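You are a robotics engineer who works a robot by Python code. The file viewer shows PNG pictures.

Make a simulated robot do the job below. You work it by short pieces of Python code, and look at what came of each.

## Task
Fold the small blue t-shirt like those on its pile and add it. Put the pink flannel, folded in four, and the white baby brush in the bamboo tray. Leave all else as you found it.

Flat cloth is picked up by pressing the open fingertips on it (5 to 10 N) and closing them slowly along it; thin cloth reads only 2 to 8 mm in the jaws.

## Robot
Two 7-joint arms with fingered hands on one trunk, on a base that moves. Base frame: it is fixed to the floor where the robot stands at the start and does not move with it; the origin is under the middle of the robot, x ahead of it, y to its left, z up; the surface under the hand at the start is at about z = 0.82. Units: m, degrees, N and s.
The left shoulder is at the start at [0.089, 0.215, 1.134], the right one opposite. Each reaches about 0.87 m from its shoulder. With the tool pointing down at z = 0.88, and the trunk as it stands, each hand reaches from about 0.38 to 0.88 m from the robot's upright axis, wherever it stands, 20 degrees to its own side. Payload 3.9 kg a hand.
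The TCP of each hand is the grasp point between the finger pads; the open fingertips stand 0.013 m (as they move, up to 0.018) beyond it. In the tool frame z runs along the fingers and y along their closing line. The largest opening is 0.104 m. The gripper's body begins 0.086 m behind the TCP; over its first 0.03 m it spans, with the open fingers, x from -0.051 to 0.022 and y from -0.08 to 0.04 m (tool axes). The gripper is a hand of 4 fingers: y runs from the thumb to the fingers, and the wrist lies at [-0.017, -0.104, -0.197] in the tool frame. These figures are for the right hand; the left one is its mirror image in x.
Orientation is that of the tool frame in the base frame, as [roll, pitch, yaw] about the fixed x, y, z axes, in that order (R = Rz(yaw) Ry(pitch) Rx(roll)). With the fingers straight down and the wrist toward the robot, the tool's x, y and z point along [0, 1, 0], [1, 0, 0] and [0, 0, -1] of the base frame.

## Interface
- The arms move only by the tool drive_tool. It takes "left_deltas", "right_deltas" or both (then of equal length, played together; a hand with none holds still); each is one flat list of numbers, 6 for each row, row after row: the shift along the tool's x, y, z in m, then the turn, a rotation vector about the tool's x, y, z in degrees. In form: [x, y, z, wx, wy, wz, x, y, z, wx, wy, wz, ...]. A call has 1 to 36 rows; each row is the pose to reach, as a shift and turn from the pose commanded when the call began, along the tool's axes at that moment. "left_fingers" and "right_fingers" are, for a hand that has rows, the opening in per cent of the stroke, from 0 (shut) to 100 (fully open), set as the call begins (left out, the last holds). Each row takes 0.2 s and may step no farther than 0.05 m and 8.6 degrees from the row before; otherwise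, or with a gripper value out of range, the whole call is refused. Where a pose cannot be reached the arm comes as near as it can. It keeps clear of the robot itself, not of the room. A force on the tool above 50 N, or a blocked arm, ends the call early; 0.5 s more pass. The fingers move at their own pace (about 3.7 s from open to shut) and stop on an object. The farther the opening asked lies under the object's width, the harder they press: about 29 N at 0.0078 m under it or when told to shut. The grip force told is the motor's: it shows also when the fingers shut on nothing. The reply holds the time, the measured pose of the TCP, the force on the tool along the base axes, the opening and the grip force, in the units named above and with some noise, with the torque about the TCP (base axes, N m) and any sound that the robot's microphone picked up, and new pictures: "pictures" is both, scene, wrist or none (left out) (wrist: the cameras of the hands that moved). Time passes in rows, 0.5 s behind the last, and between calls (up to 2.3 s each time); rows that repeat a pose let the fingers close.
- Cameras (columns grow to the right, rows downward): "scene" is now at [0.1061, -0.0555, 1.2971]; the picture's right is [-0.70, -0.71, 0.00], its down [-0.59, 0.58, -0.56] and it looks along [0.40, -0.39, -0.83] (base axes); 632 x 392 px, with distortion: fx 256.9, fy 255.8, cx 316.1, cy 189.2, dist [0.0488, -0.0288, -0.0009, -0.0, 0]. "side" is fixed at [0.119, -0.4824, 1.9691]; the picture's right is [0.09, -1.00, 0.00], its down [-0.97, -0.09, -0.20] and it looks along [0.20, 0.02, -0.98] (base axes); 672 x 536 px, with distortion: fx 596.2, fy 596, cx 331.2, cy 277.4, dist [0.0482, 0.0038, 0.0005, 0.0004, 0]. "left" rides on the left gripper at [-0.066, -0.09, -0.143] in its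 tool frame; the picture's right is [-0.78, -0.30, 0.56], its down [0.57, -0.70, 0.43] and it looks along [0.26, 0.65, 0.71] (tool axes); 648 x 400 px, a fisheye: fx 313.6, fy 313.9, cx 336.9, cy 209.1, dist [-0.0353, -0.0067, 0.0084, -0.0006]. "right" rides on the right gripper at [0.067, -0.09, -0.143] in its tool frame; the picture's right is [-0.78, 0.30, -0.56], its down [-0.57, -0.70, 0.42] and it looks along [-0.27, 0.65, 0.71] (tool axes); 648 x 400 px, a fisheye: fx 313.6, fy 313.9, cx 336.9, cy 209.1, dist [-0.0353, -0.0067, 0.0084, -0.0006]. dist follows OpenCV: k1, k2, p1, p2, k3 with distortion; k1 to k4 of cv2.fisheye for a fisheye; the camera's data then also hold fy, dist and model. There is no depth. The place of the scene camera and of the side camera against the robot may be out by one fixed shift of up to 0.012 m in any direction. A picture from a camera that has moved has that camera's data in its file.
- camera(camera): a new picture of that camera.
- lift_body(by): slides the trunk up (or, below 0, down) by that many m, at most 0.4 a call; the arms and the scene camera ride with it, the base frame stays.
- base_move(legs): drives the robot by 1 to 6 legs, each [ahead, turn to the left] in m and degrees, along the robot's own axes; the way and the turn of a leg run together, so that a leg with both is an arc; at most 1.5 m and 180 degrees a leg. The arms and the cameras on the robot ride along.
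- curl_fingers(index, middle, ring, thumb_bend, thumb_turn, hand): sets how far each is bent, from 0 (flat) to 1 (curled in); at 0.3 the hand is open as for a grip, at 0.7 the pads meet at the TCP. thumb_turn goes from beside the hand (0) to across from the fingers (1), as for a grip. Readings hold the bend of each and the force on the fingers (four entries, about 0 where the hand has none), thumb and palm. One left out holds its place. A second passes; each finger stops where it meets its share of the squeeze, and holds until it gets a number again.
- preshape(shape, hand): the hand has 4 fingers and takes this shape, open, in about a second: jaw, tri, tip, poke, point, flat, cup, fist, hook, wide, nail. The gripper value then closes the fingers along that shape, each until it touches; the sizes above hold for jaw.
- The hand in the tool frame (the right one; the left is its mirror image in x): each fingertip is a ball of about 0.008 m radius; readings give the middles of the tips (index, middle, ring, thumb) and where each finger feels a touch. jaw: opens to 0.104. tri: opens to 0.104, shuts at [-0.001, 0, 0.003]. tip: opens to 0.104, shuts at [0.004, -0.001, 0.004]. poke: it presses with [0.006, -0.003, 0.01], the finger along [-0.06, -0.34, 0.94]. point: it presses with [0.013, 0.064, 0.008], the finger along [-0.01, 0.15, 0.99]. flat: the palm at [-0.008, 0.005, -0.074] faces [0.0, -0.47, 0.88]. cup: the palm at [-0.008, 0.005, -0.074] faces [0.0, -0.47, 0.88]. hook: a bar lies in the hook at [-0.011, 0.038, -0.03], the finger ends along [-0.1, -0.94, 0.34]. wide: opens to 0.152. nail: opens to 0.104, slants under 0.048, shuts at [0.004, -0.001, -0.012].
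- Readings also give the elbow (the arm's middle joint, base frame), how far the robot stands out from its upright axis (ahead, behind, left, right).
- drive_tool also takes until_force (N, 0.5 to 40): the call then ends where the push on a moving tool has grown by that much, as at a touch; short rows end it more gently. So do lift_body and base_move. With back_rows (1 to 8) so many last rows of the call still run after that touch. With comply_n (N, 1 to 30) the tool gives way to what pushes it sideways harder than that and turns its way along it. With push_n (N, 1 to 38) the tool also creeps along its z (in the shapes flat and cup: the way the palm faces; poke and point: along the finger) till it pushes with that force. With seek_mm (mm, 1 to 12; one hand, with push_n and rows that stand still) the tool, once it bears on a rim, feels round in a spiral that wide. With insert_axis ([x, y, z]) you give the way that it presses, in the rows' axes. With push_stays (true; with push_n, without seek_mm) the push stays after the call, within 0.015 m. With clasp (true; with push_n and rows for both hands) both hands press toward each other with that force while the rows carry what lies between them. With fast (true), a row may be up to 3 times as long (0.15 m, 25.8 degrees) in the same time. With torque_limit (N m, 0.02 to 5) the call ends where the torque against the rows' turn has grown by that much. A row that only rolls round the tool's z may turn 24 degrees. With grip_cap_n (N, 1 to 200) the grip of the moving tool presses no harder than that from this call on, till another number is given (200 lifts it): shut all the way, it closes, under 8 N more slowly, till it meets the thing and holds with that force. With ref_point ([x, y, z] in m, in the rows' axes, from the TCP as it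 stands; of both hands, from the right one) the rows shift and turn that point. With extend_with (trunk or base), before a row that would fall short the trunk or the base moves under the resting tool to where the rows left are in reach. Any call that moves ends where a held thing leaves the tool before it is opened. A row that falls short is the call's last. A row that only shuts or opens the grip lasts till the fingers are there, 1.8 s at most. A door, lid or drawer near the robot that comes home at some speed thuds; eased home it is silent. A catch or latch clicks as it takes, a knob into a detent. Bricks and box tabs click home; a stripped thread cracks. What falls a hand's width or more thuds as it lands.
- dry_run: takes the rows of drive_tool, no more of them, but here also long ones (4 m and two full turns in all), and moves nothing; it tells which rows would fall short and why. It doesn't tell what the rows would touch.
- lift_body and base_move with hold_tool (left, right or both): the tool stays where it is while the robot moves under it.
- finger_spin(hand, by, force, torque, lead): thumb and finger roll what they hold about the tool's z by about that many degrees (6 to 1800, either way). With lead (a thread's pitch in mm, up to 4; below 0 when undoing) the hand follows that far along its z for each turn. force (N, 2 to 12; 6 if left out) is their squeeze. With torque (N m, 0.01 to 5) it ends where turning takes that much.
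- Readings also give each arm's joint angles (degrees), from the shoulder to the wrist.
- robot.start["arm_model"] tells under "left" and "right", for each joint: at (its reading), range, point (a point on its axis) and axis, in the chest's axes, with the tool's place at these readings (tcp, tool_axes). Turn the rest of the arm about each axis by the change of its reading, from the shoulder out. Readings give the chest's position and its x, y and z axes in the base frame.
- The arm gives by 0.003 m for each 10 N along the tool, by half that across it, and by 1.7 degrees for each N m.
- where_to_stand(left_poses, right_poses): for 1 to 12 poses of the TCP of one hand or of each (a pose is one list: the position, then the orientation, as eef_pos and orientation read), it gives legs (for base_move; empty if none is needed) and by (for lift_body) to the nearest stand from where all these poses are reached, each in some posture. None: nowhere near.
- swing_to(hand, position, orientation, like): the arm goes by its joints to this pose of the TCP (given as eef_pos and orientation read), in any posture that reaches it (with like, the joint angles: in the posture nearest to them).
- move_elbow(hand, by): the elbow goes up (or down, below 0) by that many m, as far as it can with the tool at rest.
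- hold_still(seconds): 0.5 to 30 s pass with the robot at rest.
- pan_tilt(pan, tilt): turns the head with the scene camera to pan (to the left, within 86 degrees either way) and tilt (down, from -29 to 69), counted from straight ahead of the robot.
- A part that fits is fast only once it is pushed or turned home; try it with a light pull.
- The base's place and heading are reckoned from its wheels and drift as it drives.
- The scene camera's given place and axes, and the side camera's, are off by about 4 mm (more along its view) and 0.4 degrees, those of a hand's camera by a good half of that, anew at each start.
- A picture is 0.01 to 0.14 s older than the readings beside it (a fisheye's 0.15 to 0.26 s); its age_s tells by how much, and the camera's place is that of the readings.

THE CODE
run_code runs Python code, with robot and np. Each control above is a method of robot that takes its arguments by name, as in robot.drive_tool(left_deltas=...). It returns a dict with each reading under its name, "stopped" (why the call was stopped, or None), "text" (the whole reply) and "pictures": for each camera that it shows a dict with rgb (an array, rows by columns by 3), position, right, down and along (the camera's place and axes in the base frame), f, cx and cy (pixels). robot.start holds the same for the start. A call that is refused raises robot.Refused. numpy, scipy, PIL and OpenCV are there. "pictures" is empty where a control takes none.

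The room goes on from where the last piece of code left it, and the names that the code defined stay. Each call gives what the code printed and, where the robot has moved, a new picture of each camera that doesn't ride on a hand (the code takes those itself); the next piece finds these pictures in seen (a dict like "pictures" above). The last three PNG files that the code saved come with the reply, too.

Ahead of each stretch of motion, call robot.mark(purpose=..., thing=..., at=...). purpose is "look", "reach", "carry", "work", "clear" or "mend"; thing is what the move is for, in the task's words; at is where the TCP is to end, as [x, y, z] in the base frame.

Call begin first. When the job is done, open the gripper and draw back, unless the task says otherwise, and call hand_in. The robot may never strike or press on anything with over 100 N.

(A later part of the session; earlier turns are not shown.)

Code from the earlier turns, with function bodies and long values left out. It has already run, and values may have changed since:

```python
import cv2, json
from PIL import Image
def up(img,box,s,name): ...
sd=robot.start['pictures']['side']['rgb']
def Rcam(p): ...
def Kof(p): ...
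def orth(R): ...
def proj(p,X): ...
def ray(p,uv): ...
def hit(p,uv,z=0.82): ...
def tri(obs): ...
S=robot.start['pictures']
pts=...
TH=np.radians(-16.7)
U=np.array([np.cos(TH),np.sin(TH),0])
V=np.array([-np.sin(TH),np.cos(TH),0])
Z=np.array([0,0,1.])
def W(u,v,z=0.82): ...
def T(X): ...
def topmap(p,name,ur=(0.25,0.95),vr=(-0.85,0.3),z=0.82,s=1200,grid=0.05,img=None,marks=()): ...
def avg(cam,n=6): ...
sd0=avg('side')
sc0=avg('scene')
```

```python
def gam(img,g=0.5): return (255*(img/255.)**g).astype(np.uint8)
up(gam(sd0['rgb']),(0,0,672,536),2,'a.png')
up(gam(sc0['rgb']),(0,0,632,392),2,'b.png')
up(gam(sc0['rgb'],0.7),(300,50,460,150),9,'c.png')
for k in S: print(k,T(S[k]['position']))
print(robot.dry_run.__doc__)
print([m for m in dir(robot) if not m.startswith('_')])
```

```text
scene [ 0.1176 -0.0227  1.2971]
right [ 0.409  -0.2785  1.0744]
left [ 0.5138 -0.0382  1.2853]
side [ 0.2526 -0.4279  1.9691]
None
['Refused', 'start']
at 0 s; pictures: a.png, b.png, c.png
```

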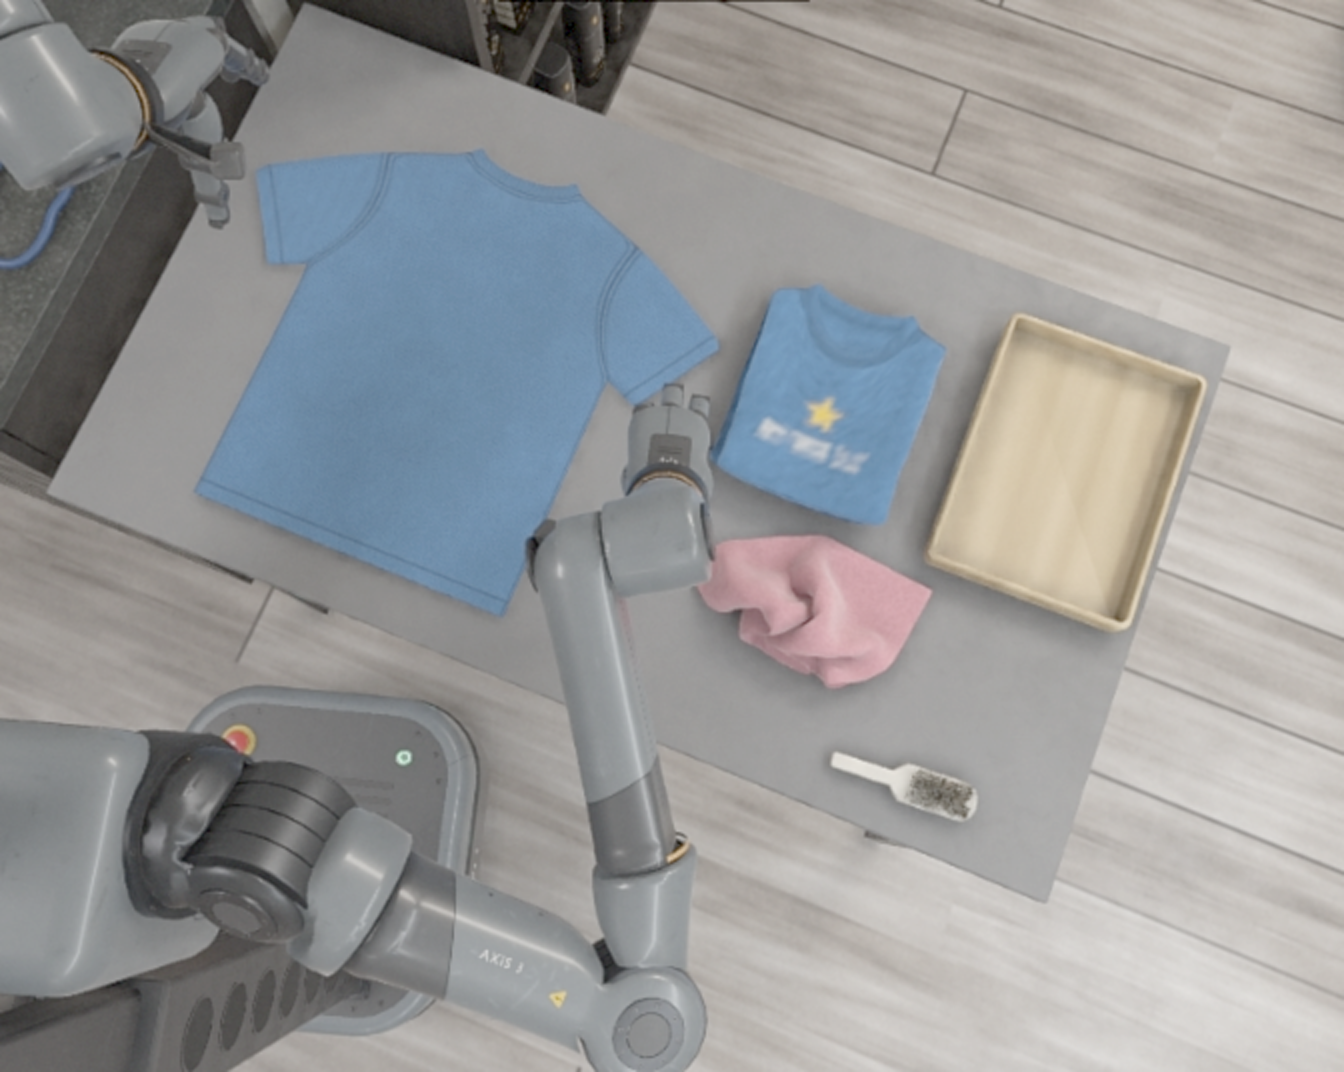

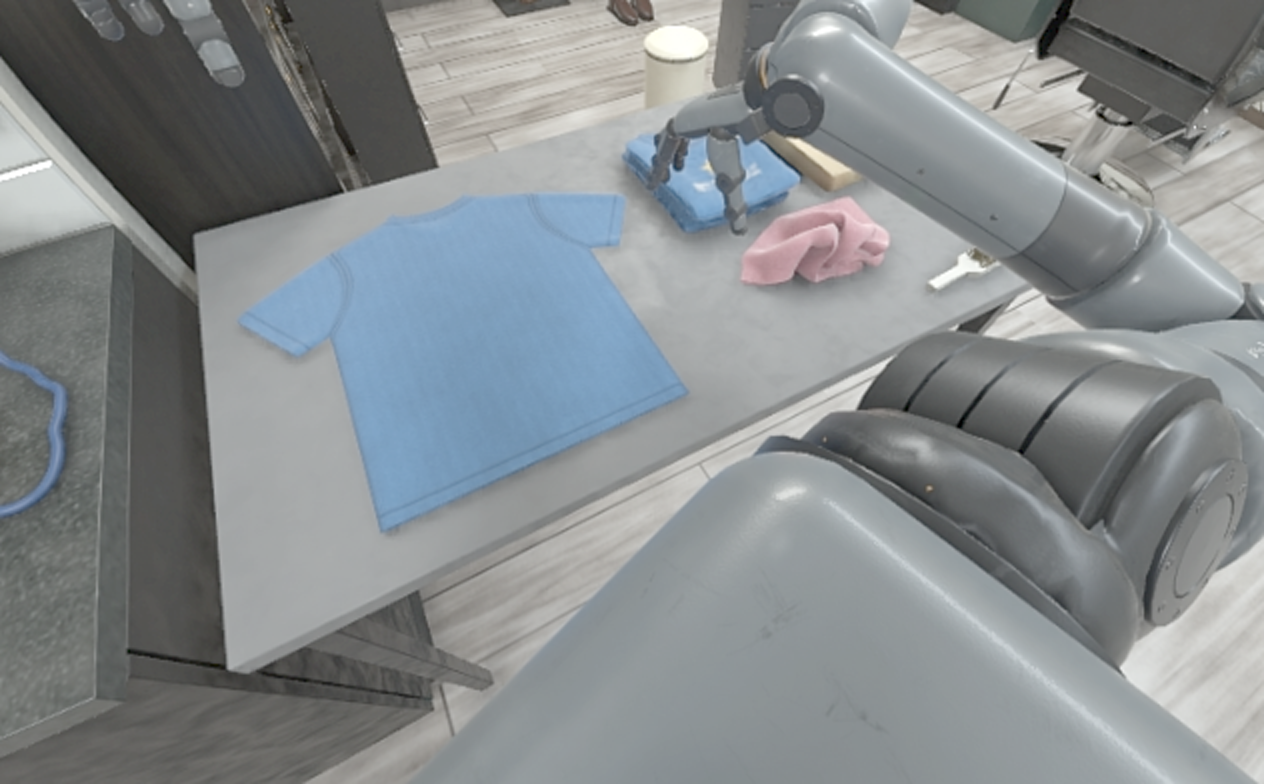

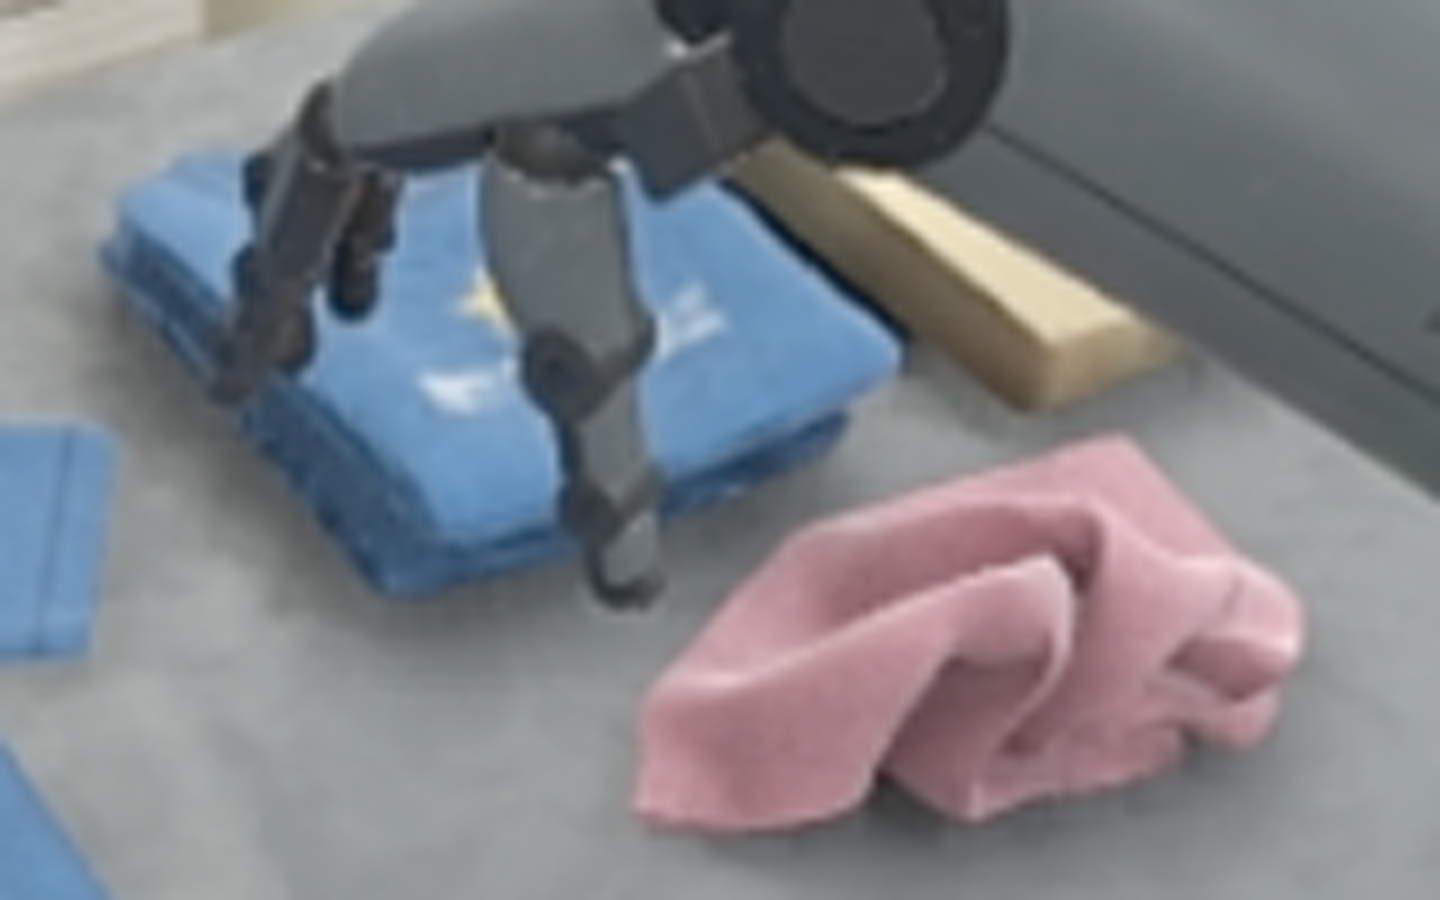

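```python
from scipy.spatial.transform import Rotation as Rot, Slerp
AM=robot.start['arm_model']
last=robot.start
def Rof(o): return Rot.from_euler('xyz',o,degrees=True).as_matrix()
def oof(R): return Rot.from_matrix(R).as_euler('xyz',degrees=True)
def chest(r): return np.array(r['chest position']),orth(np.array(r['chest axes']).T)
def fk(h,q,ch=None,jac=False):
    m=AM[h]; cp,cR=ch if ch is not None else chest(last)
    R=np.eye(3);t=np.zeros(3);P=[];A=[]
    for i in range(7):
        a=np.array(m['axis'][i]);a=a/np.linalg.norm(a);p=np.array(m['point'][i])
        P.append(R@p+t);A.append(R@a)
        Ri=Rot.from_rotvec(a*np.radians(q[i]-m['at'][i])).as_matrix()
        t=R@(p-Ri@p)+t;R=R@Ri
    x=R@np.array(m['tcp'])+t;Rt=R@orth(np.array(m['tool_axes']).T)
    P=np.array(P)@cR.T+cp;A=np.array(A)@cR.T;x=cR@x+cp;Rt=cR@Rt
    if jac: return x,Rt,np.vstack([np.cross(A,x-P).T,A.T]),P
    return x,Rt,P
def ik(h,x,R,q0,ch=None,it=120,cen=0.02):
    q=np.array(q0,float);rg=np.array(AM[h]['range']);mid=rg.mean(1);hw=(rg[:,1]-rg[:,0])/2
    for k in range(it):
        xx,RR,J,P=fk(h,q,ch,True)
        e=np.r_[x-xx,0.3*Rot.from_matrix(R@RR.T).as_rotvec()];J=J.copy();J[3:]*=0.3
        Ji=J.T@np.linalg.inv(J@J.T+1e-4*np.eye(6))
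        g=-((q-mid)/hw)**5*cen*(k<it-15)
        dq=Ji@e+(np.eye(7)-Ji@J)@g
        dq*=min(1,0.2/max(1e-9,abs(dq).max()))
        q=np.clip(q+np.degrees(dq),rg[:,0]+2,rg[:,1]-2)
        if np.linalg.norm(e)<1e-4 and k>8 and (cen==0 or abs(dq).max()<2e-3): break
    xx,RR,P=fk(h,q,ch)
    return q,np.linalg.norm(x-xx),np.degrees(np.linalg.norm(Rot.from_matrix(R@RR.T).as_rotvec())),P
R0=np.array([[0,1,0],[1,0,0],[0,0,-1.]]).T
def TR(yaw=0,pitch=0,roll=0):
    # yaw: thumb->finger line from the table's u, to the left; pitch: fingers lean along that line; roll about that line
    return Rot.from_euler('z',np.degrees(TH)+yaw,degrees=True).as_matrix()@Rot.from_euler('y',-pitch,degrees=True).as_matrix()@Rot.from_euler('x',roll,degrees=True).as_matrix()@R0
def pose(h,r=None):
    r=r or last; return np.array(r[h+'_eef_pos']),Rof(r[h+'_orientation'])
def rows(h,poses,base=None):
    x0,Rb=base if base is not None else pose(h); out=[]
    for x,R in poses: out+=list(Rb.T@(x-x0))+list(np.degrees(Rot.from_matrix(Rb.T@R).as_rotvec()))
    return [round(float(a),5) for a in out]
def chk(h,poses,q=None,ch=None):
    q=last[h+'_joint angles'] if q is None else q
    for x,R in poses:
        q,e,a,P=ik(h,x,R,q,ch)
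        print(h,T(x).round(3),'q',q.round(0),'err %.3f %.1f'%(e,a),'elb',T(P[3]).round(2),'wr',T(P[5]).round(2))
    return q
print('counter',tri([(S['scene'],(56,112)),(S['left'],(304,198))]),T(hit(S['scene'],[(56,112),(48,349)],0.9)),T(hit(S['side'],[(0,155),(60,85)],0.9)))
chk('left',[(W(0.68,0.17,0.95),TR(-45)),(W(0.68,0.17,0.835),TR(-70)),(W(0.68,0.17,0.835),TR(-90)),(W(0.68,0.17,0.835),TR(-120)),(W(0.68,0.035,0.95),TR(-120)),(W(0.68,-0.1,0.84),TR(-120))])
chk('right',[(W(0.385,-0.2,0.95),TR(45)),(W(0.385,0.1,0.835),TR(90)),(W(0.385,0.035,0.9),TR(90)),(W(0.385,-0.02,0.84),TR(90))])
print()
chk('left',[(W(0.385,0.1,0.95),TR(-45)),(W(0.385,0.1,0.835),TR(-90)),(W(0.385,-0.2,0.835),TR(-90))])
chk('right',[(W(0.68,-0.27,0.95),TR(45)),(W(0.68,-0.27,0.835),TR(90)),(W(0.68,-0.27,0.835),TR(120)),(W(0.68,0,0.835),TR(120))])
```

```text
counter (array([0.9684, 0.0392, 0.8466]), [0.0011, 0.0011]) [[0.8228 0.277  0.9   ]
 [0.2953 0.2784 0.9   ]] [[0.4426 0.3214 0.9   ]
 [0.6138 0.2842 0.9   ]]
left [0.68 0.17 0.95] q [  81.   22.  -50.   33.  -88.   67. -170.] err 0.035 52.3 elb [0.3  0.33 1.1 ] wr [0.63 0.26 1.15]
left [0.68  0.17  0.835] q [  83.    9. -118.    7.   -8.   68. -170.] err 0.068 97.1 elb [0.31 0.26 1.06] wr [0.65 0.27 1.04]
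left [0.68  0.17  0.835] q [  85.    7. -145.   10.   86.  113. -168.] err 0.326 124.8 elb [0.31 0.27 1.06] wr [0.65 0.33 1.04]
left [0.68  0.17  0.835] q [  80.    3. -145.   10.   88.  113. -167.] err 0.282 138.1 elb [0.3  0.25 1.03] wr [0.64 0.29 0.97]
left [0.68  0.035 0.95 ] q [  92.   -4. -145.   10.   87.  113. -167.] err 0.265 126.1 elb [0.31 0.21 1.08] wr [0.66 0.19 1.08]
left [ 0.68 -0.1   0.84] q [  90.  -13. -145.   10.   87.  113. -167.] err 0.352 127.9 elb [0.3  0.17 1.06] wr [0.64 0.1  1.04]
right [ 0.385 -0.2    0.95 ] q [-58.  49.  63. 142.  93. -70.  -2.] err 0.156 23.0 elb [-0.01 -0.45  1.04] wr [ 0.34 -0.43  1.12]
right [0.385 0.1   0.835] q [ 31.  53. -48. 139.  58. -67.   4.] err 0.000 0.0 elb [ 0.34 -0.34  0.96] wr [ 0.4  -0.    1.03]
right [0.385 0.035 0.9  ] q [ 19.  55. -22. 142.  72. -79.  -2.] err 0.039 6.0 elb [ 0.3  -0.38  0.95] wr [ 0.43 -0.08  1.08]
right [ 0.385 -0.02   0.84 ] q [ -3.  51. -13. 142.  67. -80. -18.] err 0.042 6.3 elb [ 0.21 -0.4   0.92] wr [ 0.43 -0.14  1.01]

left [0.385 0.1   0.95 ] q [  75.   66.  -63.  124.  -93.   56. -165.] err 0.000 0.0 elb [0.16 0.49 1.14] wr [0.32 0.19 1.15]
left [0.385 0.1   0.835] q [  47.   40.  -49.  100.  -90.   74. -170.] err 0.042 62.4 elb [0.18 0.43 0.97] wr [0.42 0.2  1.04]
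left [ 0.385 -0.2    0.835] q [  77.    1.  -74.   71.  -90.   54. -170.] err 0.026 39.0 elb [0.3  0.23 1.04] wr [ 0.41 -0.1   1.03]
right [ 0.68 -0.27  0.95] q [ 19.  86.  -9.  97.  98. -64. -17.] err 0.000 0.0 elb [ 0.28 -0.44  1.1 ] wr [ 0.62 -0.36  1.15]
right [ 0.68  -0.27   0.835] q [ 35.  66. -19.  68. 104. -88. -74.] err 0.000 0.0 elb [ 0.34 -0.38  1.03] wr [ 0.7  -0.37  1.03]
right [ 0.68  -0.27   0.835] q [  53.   57.  -29.   46.   99. -107. -105.] err 0.000 0.0 elb [ 0.4  -0.32  1.05] wr [ 0.75 -0.35  1.03]
right [0.68  0.    0.835] q [ 60.  37. -36.  56.  95. -94. -80.] err 0.000 0.0 elb [ 0.42 -0.22  1.03] wr [ 0.75 -0.08  1.03]
at 0 s; pictures: none, as the robot has not moved
```

```python
def CH(dz=0,hd=0,xy=(0,0)): return (np.array([xy[0],xy[1],1.1074+dz]),Rot.from_euler('z',hd,degrees=True).as_matrix())
QN=[30,60,-15,90,90,-75,-30]
for dz,hd in((0.1,0),(0.16,0),(0.12,-16.7)):
    ch=CH(dz,hd);print('----',dz,hd)
    chk('left',[(W(0.39,0.09,0.835),TR(-90)),(W(0.39,0.035,0.89),TR(-90)),(W(0.39,-0.02,0.84),TR(-90)),(W(0.39,-0.19,0.835),TR(-90)),(W(0.39,-0.14,0.89),TR(-90)),(W(0.38,0.0,0.835),TR(-15)),(W(0.58,0.0,1.0),TR(-15)),(W(0.79,0.0,0.85),TR(-15))],QN,ch)
    chk('right',[(W(0.69,0.165,0.835),TR(90)),(W(0.69,0.035,0.95),TR(90)),(W(0.69,-0.1,0.84),TR(90)),(W(0.69,-0.27,0.835),TR(90)),(W(0.38,-0.11,0.835),TR(15)),(W(0.58,-0.11,1.0),TR(15)),(W(0.79,-0.11,0.85),TR(15))],QN,ch)
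    print('alt')
    chk('left',[(W(0.69,0.165,0.835),TR(-90)),(W(0.69,-0.1,0.84),TR(-90))],QN,ch)
    chk('right',[(W(0.39,0.09,0.835),TR(90)),(W(0.39,0.035,0.89),TR(90)),(W(0.39,-0.02,0.84),TR(90))],QN,ch)
```

```text
---- 0.1 0
left [0.39  0.09  0.835] q [ 31.  36. -52. 116.  71. -72. -41.] err 0.000 0.0 elb [0.13 0.41 1.01] wr [0.41 0.19 1.03]
left [0.39  0.035 0.89 ] q [ 38.  30. -53. 119.  69. -76. -30.] err 0.000 0.0 elb [0.17 0.39 1.02] wr [0.41 0.14 1.09]
left [ 0.39 -0.02  0.84] q [ 38.  22. -62. 110.  62. -70. -29.] err 0.000 0.0 elb [0.18 0.35 1.  ] wr [0.41 0.08 1.04]
left [ 0.39  -0.19   0.835] q [ 47.  -5. -70.  86.  54. -64. -20.] err 0.000 0.0 elb [0.23 0.22 1.01] wr [ 0.41 -0.09  1.03]
left [ 0.39 -0.14  0.89] q [ 48.   4. -65. 100.  57. -71. -17.] err 0.000 0.0 elb [0.23 0.26 1.02] wr [ 0.41 -0.04  1.09]
left [ 0.38  -0.     0.835] q [ 16.  16. -70. 118.  -6. -81.  47.] err 0.000 0.0 elb [0.08 0.31 0.94] wr [0.28 0.04 1.03]
left [ 0.58 -0.    1.  ] q [ 51.  -1. -44.  91.  19. -88.  34.] err 0.000 0.0 elb [0.25 0.24 1.04] wr [0.48 0.04 1.2 ]
left [0.79 0.   0.85] q [  82.  -11. -103.   23.   89.  -32.   30.] err 0.084 1.7 elb [0.29 0.17 1.14] wr [0.62 0.07 1.03]
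right [0.69  0.165 0.835] q [ 64.  14. -41.  35.  81. -63. -57.] err 0.000 0.0 elb [ 0.4  -0.1   1.11] wr [0.71 0.06 1.03]
right [0.69  0.035 0.95 ] q [ 53.  41. -33.  74.  85. -77. -45.] err 0.000 0.0 elb [ 0.41 -0.25  1.11] wr [ 0.71 -0.07  1.15]
right [ 0.69 -0.1   0.84] q [ 40.  47. -29.  68.  90. -74. -65.] err 0.000 0.0 elb [ 0.37 -0.31  1.08] wr [ 0.71 -0.2   1.04]
right [ 0.69  -0.27   0.835] q [ 38.  55. -23.  52.  97. -83. -86.] err 0.000 0.0 elb [ 0.36 -0.34  1.1 ] wr [ 0.71 -0.37  1.03]
right [ 0.38  -0.11   0.835] q [-37.  38. -28. 142. -11. -65.  42.] err 0.028 3.3 elb [ 0.03 -0.39  1.01] wr [ 0.29 -0.16  1.01]
right [ 0.58 -0.11  1.  ] q [ 12.  41.  -7. 131.  30. -95.  34.] err 0.000 0.0 elb [ 0.27 -0.34  1.  ] wr [ 0.48 -0.15  1.2 ]
right [ 0.79 -0.11  0.85] q [ 36.  33. -20.  68.  31. -59.  18.] err 0.000 0.0 elb [ 0.36 -0.26  1.03] wr [ 0.69 -0.15  1.05]
alt
left [0.69  0.165 0.835] q [ 70.   7. -47.  30.  90. -74. -83.] err 0.059 3.2 elb [0.3  0.27 1.13] wr [0.64 0.26 1.04]
left [ 0.69 -0.1   0.84] q [ 73. -13. -58.  30.  89. -59. -63.] err 0.102 3.0 elb [0.29 0.16 1.12] wr [0.6  0.03 1.02]
right [0.39  0.09  0.835] q [ 16.  45. -48. 129.  47. -63.  -9.] err 0.000 0.0 elb [ 0.28 -0.34  1.  ] wr [ 0.41 -0.01  1.03]
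right [0.39  0.035 0.89 ] q [ 12.  57. -37. 140.  58. -65. -10.] err 0.000 0.0 elb [ 0.27 -0.39  1.04] wr [ 0.41 -0.07  1.09]
right [ 0.39 -0.02  0.84] q [  1.  64. -33. 139.  61. -55. -20.] err 0.000 0.0 elb [ 0.23 -0.43  1.07] wr [ 0.41 -0.12  1.04]
---- 0.16 0
left [0.39  0.09  0.835] q [ 28.  33. -55. 109.  67. -68. -47.] err 0.000 0.0 elb [0.12 0.4  1.05] wr [0.41 0.19 1.03]
left [0.39  0.035 0.89 ] q [ 33.  28. -56. 113.  65. -72. -36.] err 0.000 0.0 elb [0.15 0.38 1.06] wr [0.41 0.14 1.09]
left [ 0.39 -0.02  0.84] q [ 33.  19. -63. 103.  58. -66. -35.] err 0.000 0.0 elb [0.16 0.34 1.04] wr [0.41 0.08 1.04]
left [ 0.39  -0.19   0.835] q [ 41.  -8. -72.  77.  51. -59. -27.] err 0.000 0.0 elb [0.2  0.2  1.05] wr [ 0.41 -0.09  1.03]
left [ 0.39 -0.14  0.89] q [ 41.   2. -67.  94.  53. -68. -23.] err 0.000 0.0 elb [0.21 0.25 1.05] wr [ 0.41 -0.04  1.09]
left [ 0.38  -0.     0.835] q [  6.  12. -67. 108. -14. -70.  41.] err 0.000 0.0 elb [0.03 0.28 0.98] wr [0.28 0.04 1.03]
left [ 0.58 -0.    1.  ] q [ 41.  -6. -43.  86.  10. -82.  29.] err 0.000 0.0 elb [0.22 0.22 1.06] wr [0.48 0.04 1.2 ]
left [0.79 0.   0.85] q [  76.   -9. -109.   26.   88.  -28.   35.] err 0.124 4.9 elb [0.29 0.18 1.17] wr [0.59 0.09 1.02]
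right [0.69  0.165 0.835] q [ 67.   8. -48.  19.  92. -56. -68.] err 0.014 0.5 elb [ 0.39 -0.07  1.17] wr [0.69 0.06 1.03]
right [0.69  0.035 0.95 ] q [ 168.  -21.   -4.    4.  162. -113. -170.] err 1.049 167.2 elb [0.08 0.05 1.47] wr [0.06 0.37 1.61]
right [ 0.69 -0.1   0.84] q [ 168.  -19.    6.    4.  162. -113. -170.] err 1.180 164.7 elb [0.08 0.05 1.48] wr [0.06 0.36 1.63]
right [ 0.69  -0.27   0.835] q [ 168.    8.   10.    4.  162. -113. -170.] err 1.288 150.7 elb [ 0.12 -0.05  1.57] wr [0.14 0.17 1.84]
right [ 0.38  -0.11   0.835] q [ 168.    1.   -7.    4.  162. -113. -170.] err 1.042 113.2 elb [ 0.11 -0.02  1.55] wr [0.14 0.23 1.79]
right [ 0.58 -0.11  1.  ] q [ 168.  -20.   -5.    4.  162. -113. -170.] err 0.989 114.8 elb [0.08 0.05 1.47] wr [0.07 0.37 1.62]
right [ 0.79 -0.11  0.85] q [ 168.  -11.    6.    4.  162. -113. -170.] err 1.266 116.0 elb [0.1  0.02 1.51] wr [0.09 0.32 1.7 ]
alt
left [0.69  0.165 0.835] q [ 66.   5. -50.  29.  90. -70. -86.] err 0.079 3.3 elb [0.29 0.26 1.16] wr [0.62 0.26 1.04]
left [ 0.69 -0.1   0.84] q [ 67. -15. -62.  29.  89. -55. -66.] err 0.128 2.0 elb [0.27 0.16 1.16] wr [0.57 0.03 1.03]
right [0.39  0.09  0.835] q [ 12.  41. -51. 121.  43. -57. -15.] err 0.000 0.0 elb [ 0.26 -0.33  1.04] wr [ 0.41 -0.01  1.03]
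right [0.39  0.035 0.89 ] q [  8.  53. -42. 134.  52. -60. -15.] err 0.000 0.0 elb [ 0.25 -0.38  1.08] wr [ 0.41 -0.07  1.09]
right [ 0.39 -0.02  0.84] q [ -0.  59. -40. 131.  56. -51. -25.] err 0.000 0.0 elb [ 0.22 -0.42  1.1 ] wr [ 0.41 -0.12  1.04]
---- 0.12 -16.7
left [0.39  0.09  0.835] q [ 12.  51. -39. 127.  68. -65. -38.] err 0.000 0.0 elb [0.15 0.43 1.04] wr [0.41 0.19 1.03]
left [0.39  0.035 0.89 ] q [ 20.  46. -42. 131.  65. -71. -26.] err 0.000 0.0 elb [0.19 0.41 1.04] wr [0.41 0.14 1.09]
left [ 0.39 -0.02  0.84] q [ 22.  37. -52. 122.  55. -67. -25.] err 0.000 0.0 elb [0.2  0.37 1.01] wr [0.41 0.08 1.04]
left [ 0.39  -0.19   0.835] q [ 35.  10. -63.  99.  45. -65. -14.] err 0.000 0.0 elb [0.26 0.23 1.  ] wr [ 0.41 -0.09  1.03]
left [ 0.39 -0.14  0.89] q [ 35.  19. -58. 113.  49. -72. -12.] err 0.000 0.0 elb [0.26 0.27 1.01] wr [ 0.41 -0.04  1.09]
left [ 0.38  -0.     0.835] q [ -1.  22. -58. 124. -16. -79.  47.] err 0.000 0.0 elb [0.08 0.31 0.95] wr [0.28 0.04 1.03]
left [ 0.58 -0.    1.  ] q [ 35.  10. -33. 106.  11. -94.  33.] err 0.000 0.0 elb [0.26 0.24 1.01] wr [0.48 0.04 1.2 ]
left [0.79 0.   0.85] q [ 77.  -2. -98.  12.  93. -33.  21.] err 0.019 0.4 elb [0.35 0.12 1.15] wr [0.68 0.05 1.04]
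right [0.69  0.165 0.835] q [ 74.  -7. -54.  19.  92. -56. -65.] err 0.059 2.7 elb [ 0.34 -0.1   1.15] wr [0.64 0.04 1.03]
right [0.69  0.035 0.95 ] q [ 85.   3. -48.  12.  97. -74. -73.] err 0.000 0.0 elb [ 0.37 -0.13  1.21] wr [ 0.71 -0.07  1.15]
right [ 0.69 -0.1   0.84] q [ 66.  17. -42.  28.  91. -73. -81.] err 0.007 0.3 elb [ 0.36 -0.23  1.14] wr [ 0.7  -0.2   1.04]
right [ 0.69  -0.27   0.835] q [  67.   25.  -36.   13.   91.  -82. -101.] err 0.024 1.3 elb [ 0.36 -0.27  1.16] wr [ 0.68 -0.37  1.04]
right [ 0.38  -0.11   0.835] q [ 168.   -9.   -2.    4.  162. -113. -170.] err 0.955 123.6 elb [ 0.1  -0.01  1.48] wr [0.18 0.26 1.68]
right [ 0.58 -0.11  1.  ] q [ 168.  -21.  -31.    4.  162. -113. -170.] err 0.837 123.7 elb [0.09 0.04 1.42] wr [0.2  0.34 1.57]
right [ 0.79 -0.11  0.85] q [ -25.  -21. -145.    4.   50.  -54. -170.] err 1.043 117.8 elb [-0.05 -0.09  1.  ] wr [-0.11  0.03  0.67]
alt
left [0.69  0.165 0.835] q [ 64.  22. -40.  27.  91. -77. -87.] err 0.010 0.5 elb [0.36 0.26 1.14] wr [0.7  0.27 1.03]
left [ 0.69 -0.1   0.84] q [ 72.  -1. -52.  23.  91. -61. -68.] err 0.040 1.5 elb [0.35 0.13 1.15] wr [0.66 0.01 1.04]
right [0.39  0.09  0.835] q [ 30.  28. -60. 114.  51. -64. -17.] err 0.000 0.0 elb [ 0.24 -0.32  1.01] wr [ 0.41 -0.01  1.03]
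right [0.39  0.035 0.89 ] q [ 29.  38. -53. 126.  59. -69. -17.] err 0.000 0.0 elb [ 0.23 -0.37  1.03] wr [ 0.41 -0.07  1.09]
right [ 0.39 -0.02  0.84] q [ 22.  46. -51. 125.  61. -63. -27.] err 0.000 0.0 elb [ 0.19 -0.41  1.04] wr [ 0.41 -0.12  1.04]
at 0 s; pictures: none, as the robot has not moved
```

```python
robot.mark(purpose='look',thing='small blue t-shirt and the room on the left',at=list(last['left_eef_pos']))
last=robot.pan_tilt(pan=10,tilt=58)
print(last['text'])
up(gam(last['pictures']['scene']['rgb'],0.6),(0,0,632,392),2,'a.png')
```

```text
time: 1.6
left_eef_pos: [0.5727, -0.1191, 1.1428]
left_orientation: [179.9, -0.1, 89.7]
left_wrist_force: [0.0, 0.0, 0.0]
left_moment: [-0.01, 0.0, -0.01]
left_grip_width: 0.1037
left_grasp_force: 0.2
left_shape: jaw
left_bend: [0.3, 0.3, 0.3, 0.3, 0.98]
left_finger forces: [0.0, 0.0, 0.1, 0.0, 0.1, 0.0]
left_fingertips: [[-0.0114, 0.0592, 0.0039], [0.0111, 0.0601, 0.0034], [0.0351, 0.0599, -0.0001], [-0.0005, -0.0594, 0.0015]]
left_joint angles: [112.0, 29.0, -66.6, 66.0, -104.1, 90.3, -120.1]
left_elbow: [0.352, 0.2101, 1.2579]
right_eef_pos: [0.4024, -0.4512, 0.9307]
right_orientation: [-179.7, -0.1, 90.2]
right_wrist_force: [0.0, 0.3, 0.2]
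right_moment: [-0.04, 0.02, -0.02]
right_grip_width: 0.1037
right_grasp_force: 0.1
right_shape: jaw
right_bend: [0.3, 0.3, 0.3, 0.3, 0.98]
right_finger forces: [0.0, 0.1, 0.1, 0.1, 0.1, 0.0]
right_fingertips: [[0.0116, 0.0596, 0.0025], [-0.0106, 0.0604, 0.0038], [-0.0346, 0.0592, -0.0002], [0.0001, -0.0601, 0.0009]]
right_joint angles: [-36.4, 62.6, 42.4, 136.3, 69.4, -72.3, 17.6]
right_elbow: [-0.0359, -0.4809, 1.0189]
trunk travel left (down, up): [-0.56, 0.38]
robot x, y, heading: [-0.0017, 0.0019, -0.0]
stands out: [0.65, 0.24, 0.29, 0.55]
chest position: [0.0001, -0.0003, 1.1074]
chest axes: [[1.0, 0.0, -0.0001], [0.0, 1.0, 0.0002], [0.0001, -0.0002, 1.0]]
head pan, tilt: [10.0, 57.9]
at 2 s; pictures: scene, side, a.png
```

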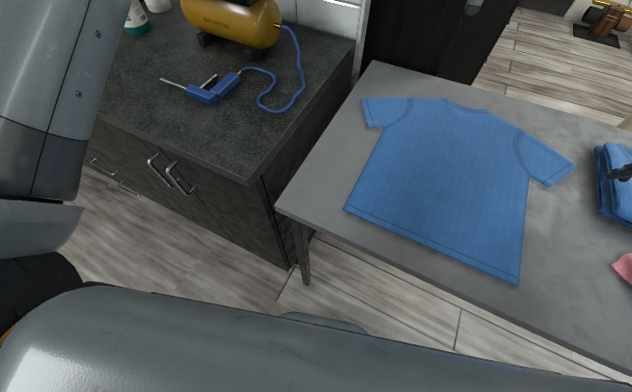

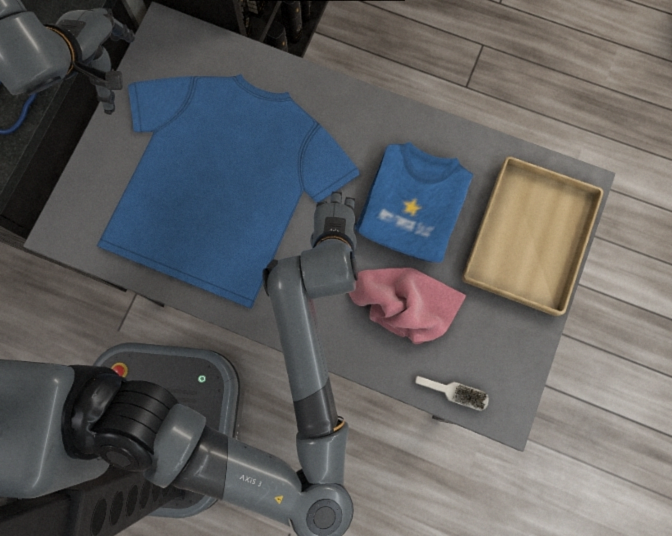

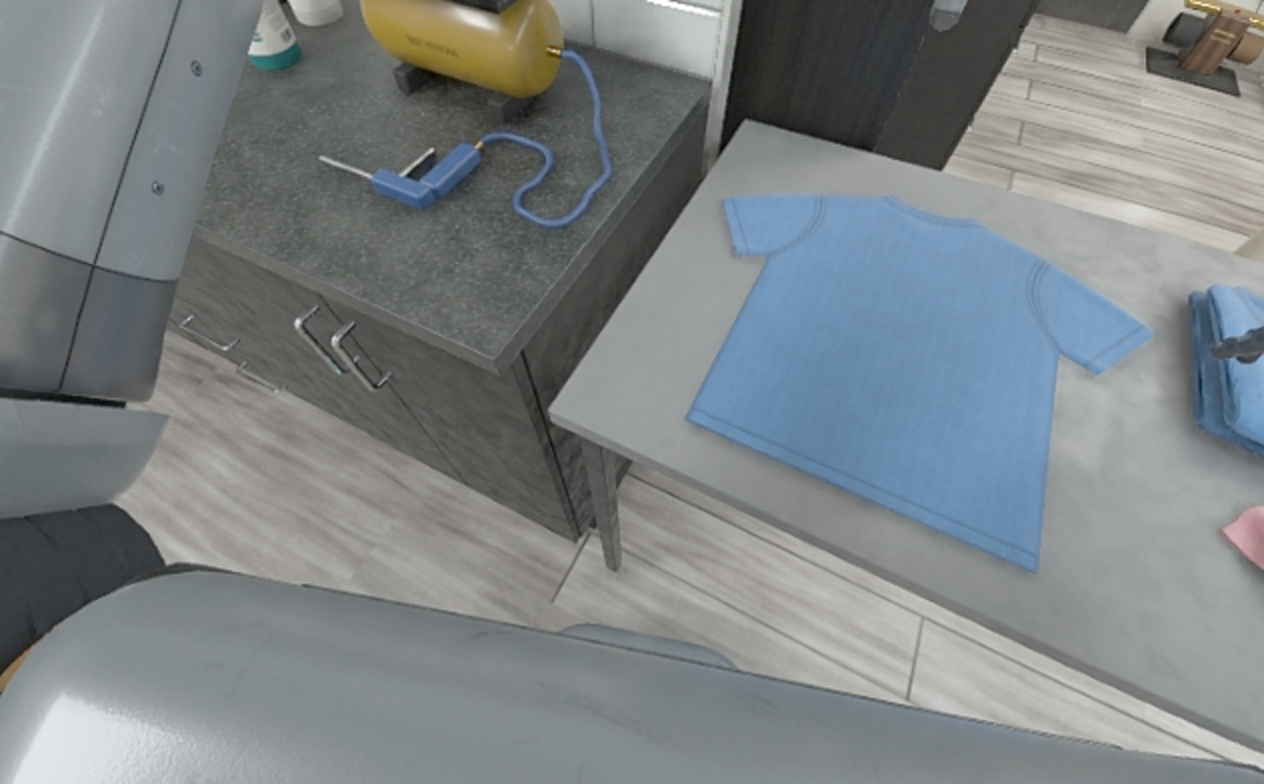

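```python
sc1=avg('scene'); topmap(sc1,'a.png',ur=(0.3,0.85),vr=(-0.4,0.28),s=1800)
ch=CH(0.07)
q0=np.array(last['left_joint angles'])
for tgt,Rt in((W(0.39,0.085,0.93),TR(-90)),):
    q1=chk('left',[(tgt,Rt)],QN,ch)
    for s in np.linspace(0,1,11):
        x,R,P=fk('left',q0+(q1-q0)*s,ch); print(round(s,1),T(x).round(2),'wr',T(P[5]).round(2),'elb',T(P[3]).round(2))
print(robot.dry_run(right_deltas=rows('right',[(W(0.62,-0.1,0.96),TR(60)),(W(0.69,0.165,0.9),TR(90)),(W(0.69,0.165,0.83),TR(90)),(W(0.69,0.035,0.95),TR(90)),(W(0.69,-0.1,0.84),TR(90))]))['text'])
print(robot.dry_run(left_deltas=rows('left',[(W(0.45,0.08,1.0),TR(-30)),(W(0.39,0.085,0.9),TR(-60)),(W(0.39,0.085,0.83),TR(-90))]))['text'])
```

```text
left [0.39  0.085 0.93 ] q [ 42.  39. -44. 125.  82. -80. -28.] err 0.000 0.0 elb [0.17 0.43 1.03] wr [0.41 0.19 1.13]
0.0 [0.58 0.05 1.21] wr [0.48 0.04 1.41] elb [0.28 0.3  1.33]
0.1 [ 0.54 -0.05  1.2 ] wr [0.47 0.05 1.39] elb [0.28 0.32 1.3 ]
0.2 [ 0.5  -0.12  1.24] wr [0.46 0.06 1.37] elb [0.29 0.34 1.26]
0.3 [ 0.49 -0.14  1.32] wr [0.46 0.08 1.35] elb [0.29 0.36 1.23]
0.4 [ 0.51 -0.1   1.38] wr [0.46 0.11 1.33] elb [0.28 0.37 1.2 ]
0.5 [ 0.58 -0.04  1.39] wr [0.46 0.13 1.31] elb [0.27 0.38 1.16]
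0.6 [0.64 0.02 1.33] wr [0.46 0.15 1.28] elb [0.26 0.4  1.13]
0.7 [0.66 0.07 1.22] wr [0.46 0.17 1.24] elb [0.24 0.41 1.1 ]
0.8 [0.62 0.08 1.09] wr [0.45 0.18 1.2 ] elb [0.22 0.42 1.07]
0.9 [0.52 0.08 0.99] wr [0.43 0.19 1.16] elb [0.19 0.42 1.05]
1.0 [0.39 0.08 0.93] wr [0.41 0.19 1.13] elb [0.17 0.43 1.03]
right hand would fall short: row 2, 3, 4 (row 2: the arm would meet the other arm; short by 0.073 m and 8.0 degrees; another posture of the arm reaches the last pose; with extend_with the robot looks for a place from which the rows are in reach)
right fingertips at the last pose, as now bent (base frame): [[0.638, -0.234, 0.837], [0.66, -0.24, 0.836], [0.683, -0.248, 0.84], [0.615, -0.352, 0.839]]
left hand would fall short: row 2, 3 (row 2: joint 7 at its end (1 is at the shoulder); short by 0.039 m and 11.0 degrees; another posture of the arm reaches the last pose; with extend_with the robot looks for a place from which the rows are in reach)
left fingertips at the last pose, as now bent (base frame): [[0.37, -0.084, 0.827], [0.392, -0.091, 0.826], [0.414, -0.098, 0.83], [0.416, 0.027, 0.829]]
at 2 s; pictures: scene, side, a.png
```

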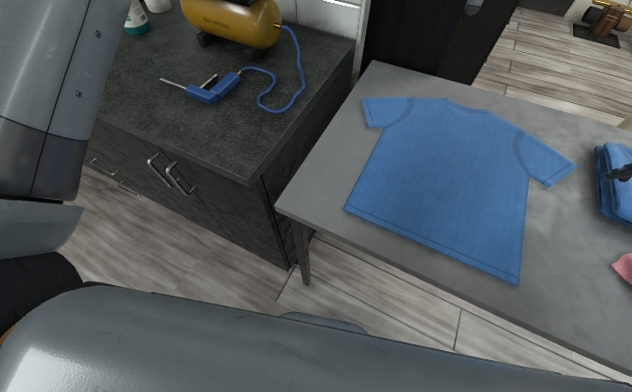

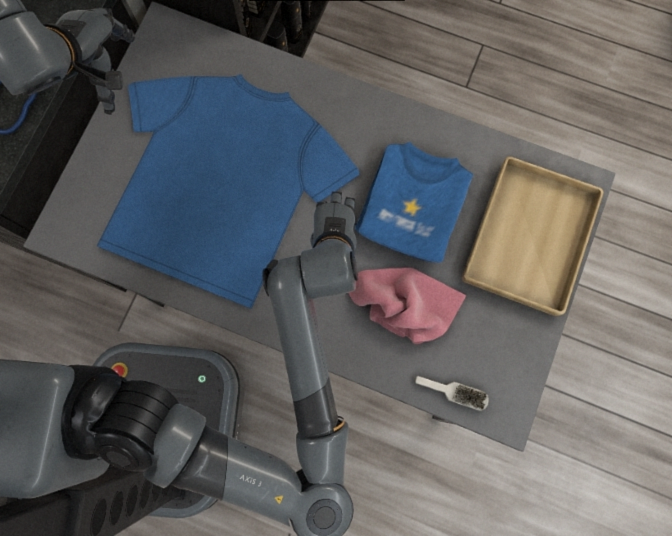

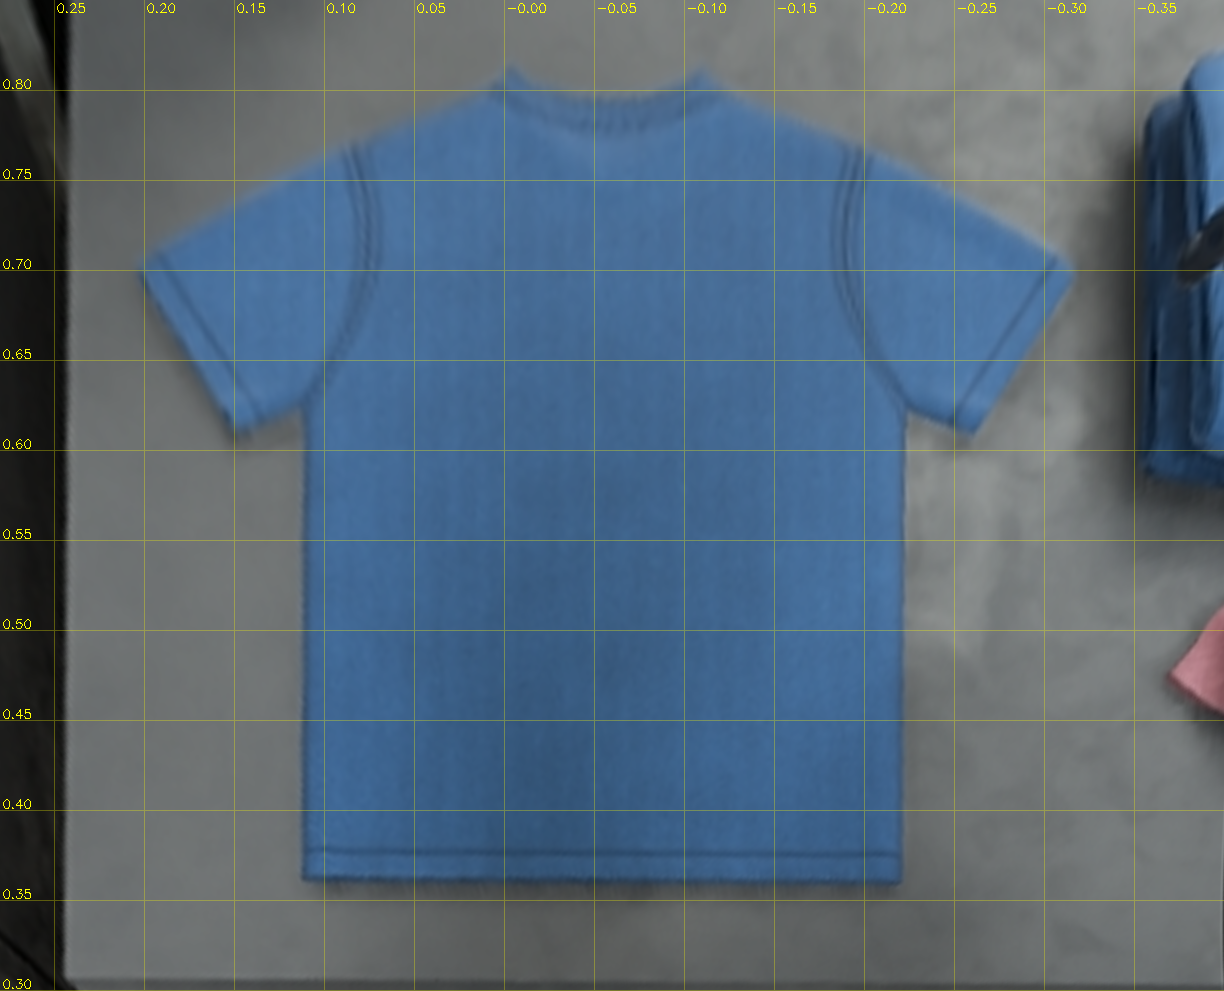

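```python
l0=avg('left');r0=avg('right')
topmap(l0,'a.png',ur=(0.3,0.85),vr=(-0.4,0.28),s=1800);topmap(r0,'b.png',ur=(0.3,0.85),vr=(-0.4,0.28),s=1800);topmap(sd0,'c.png',ur=(0.3,0.85),vr=(-0.4,0.28),s=1800)
```

```text
at 2 s; pictures: a.png, b.png, c.png
```

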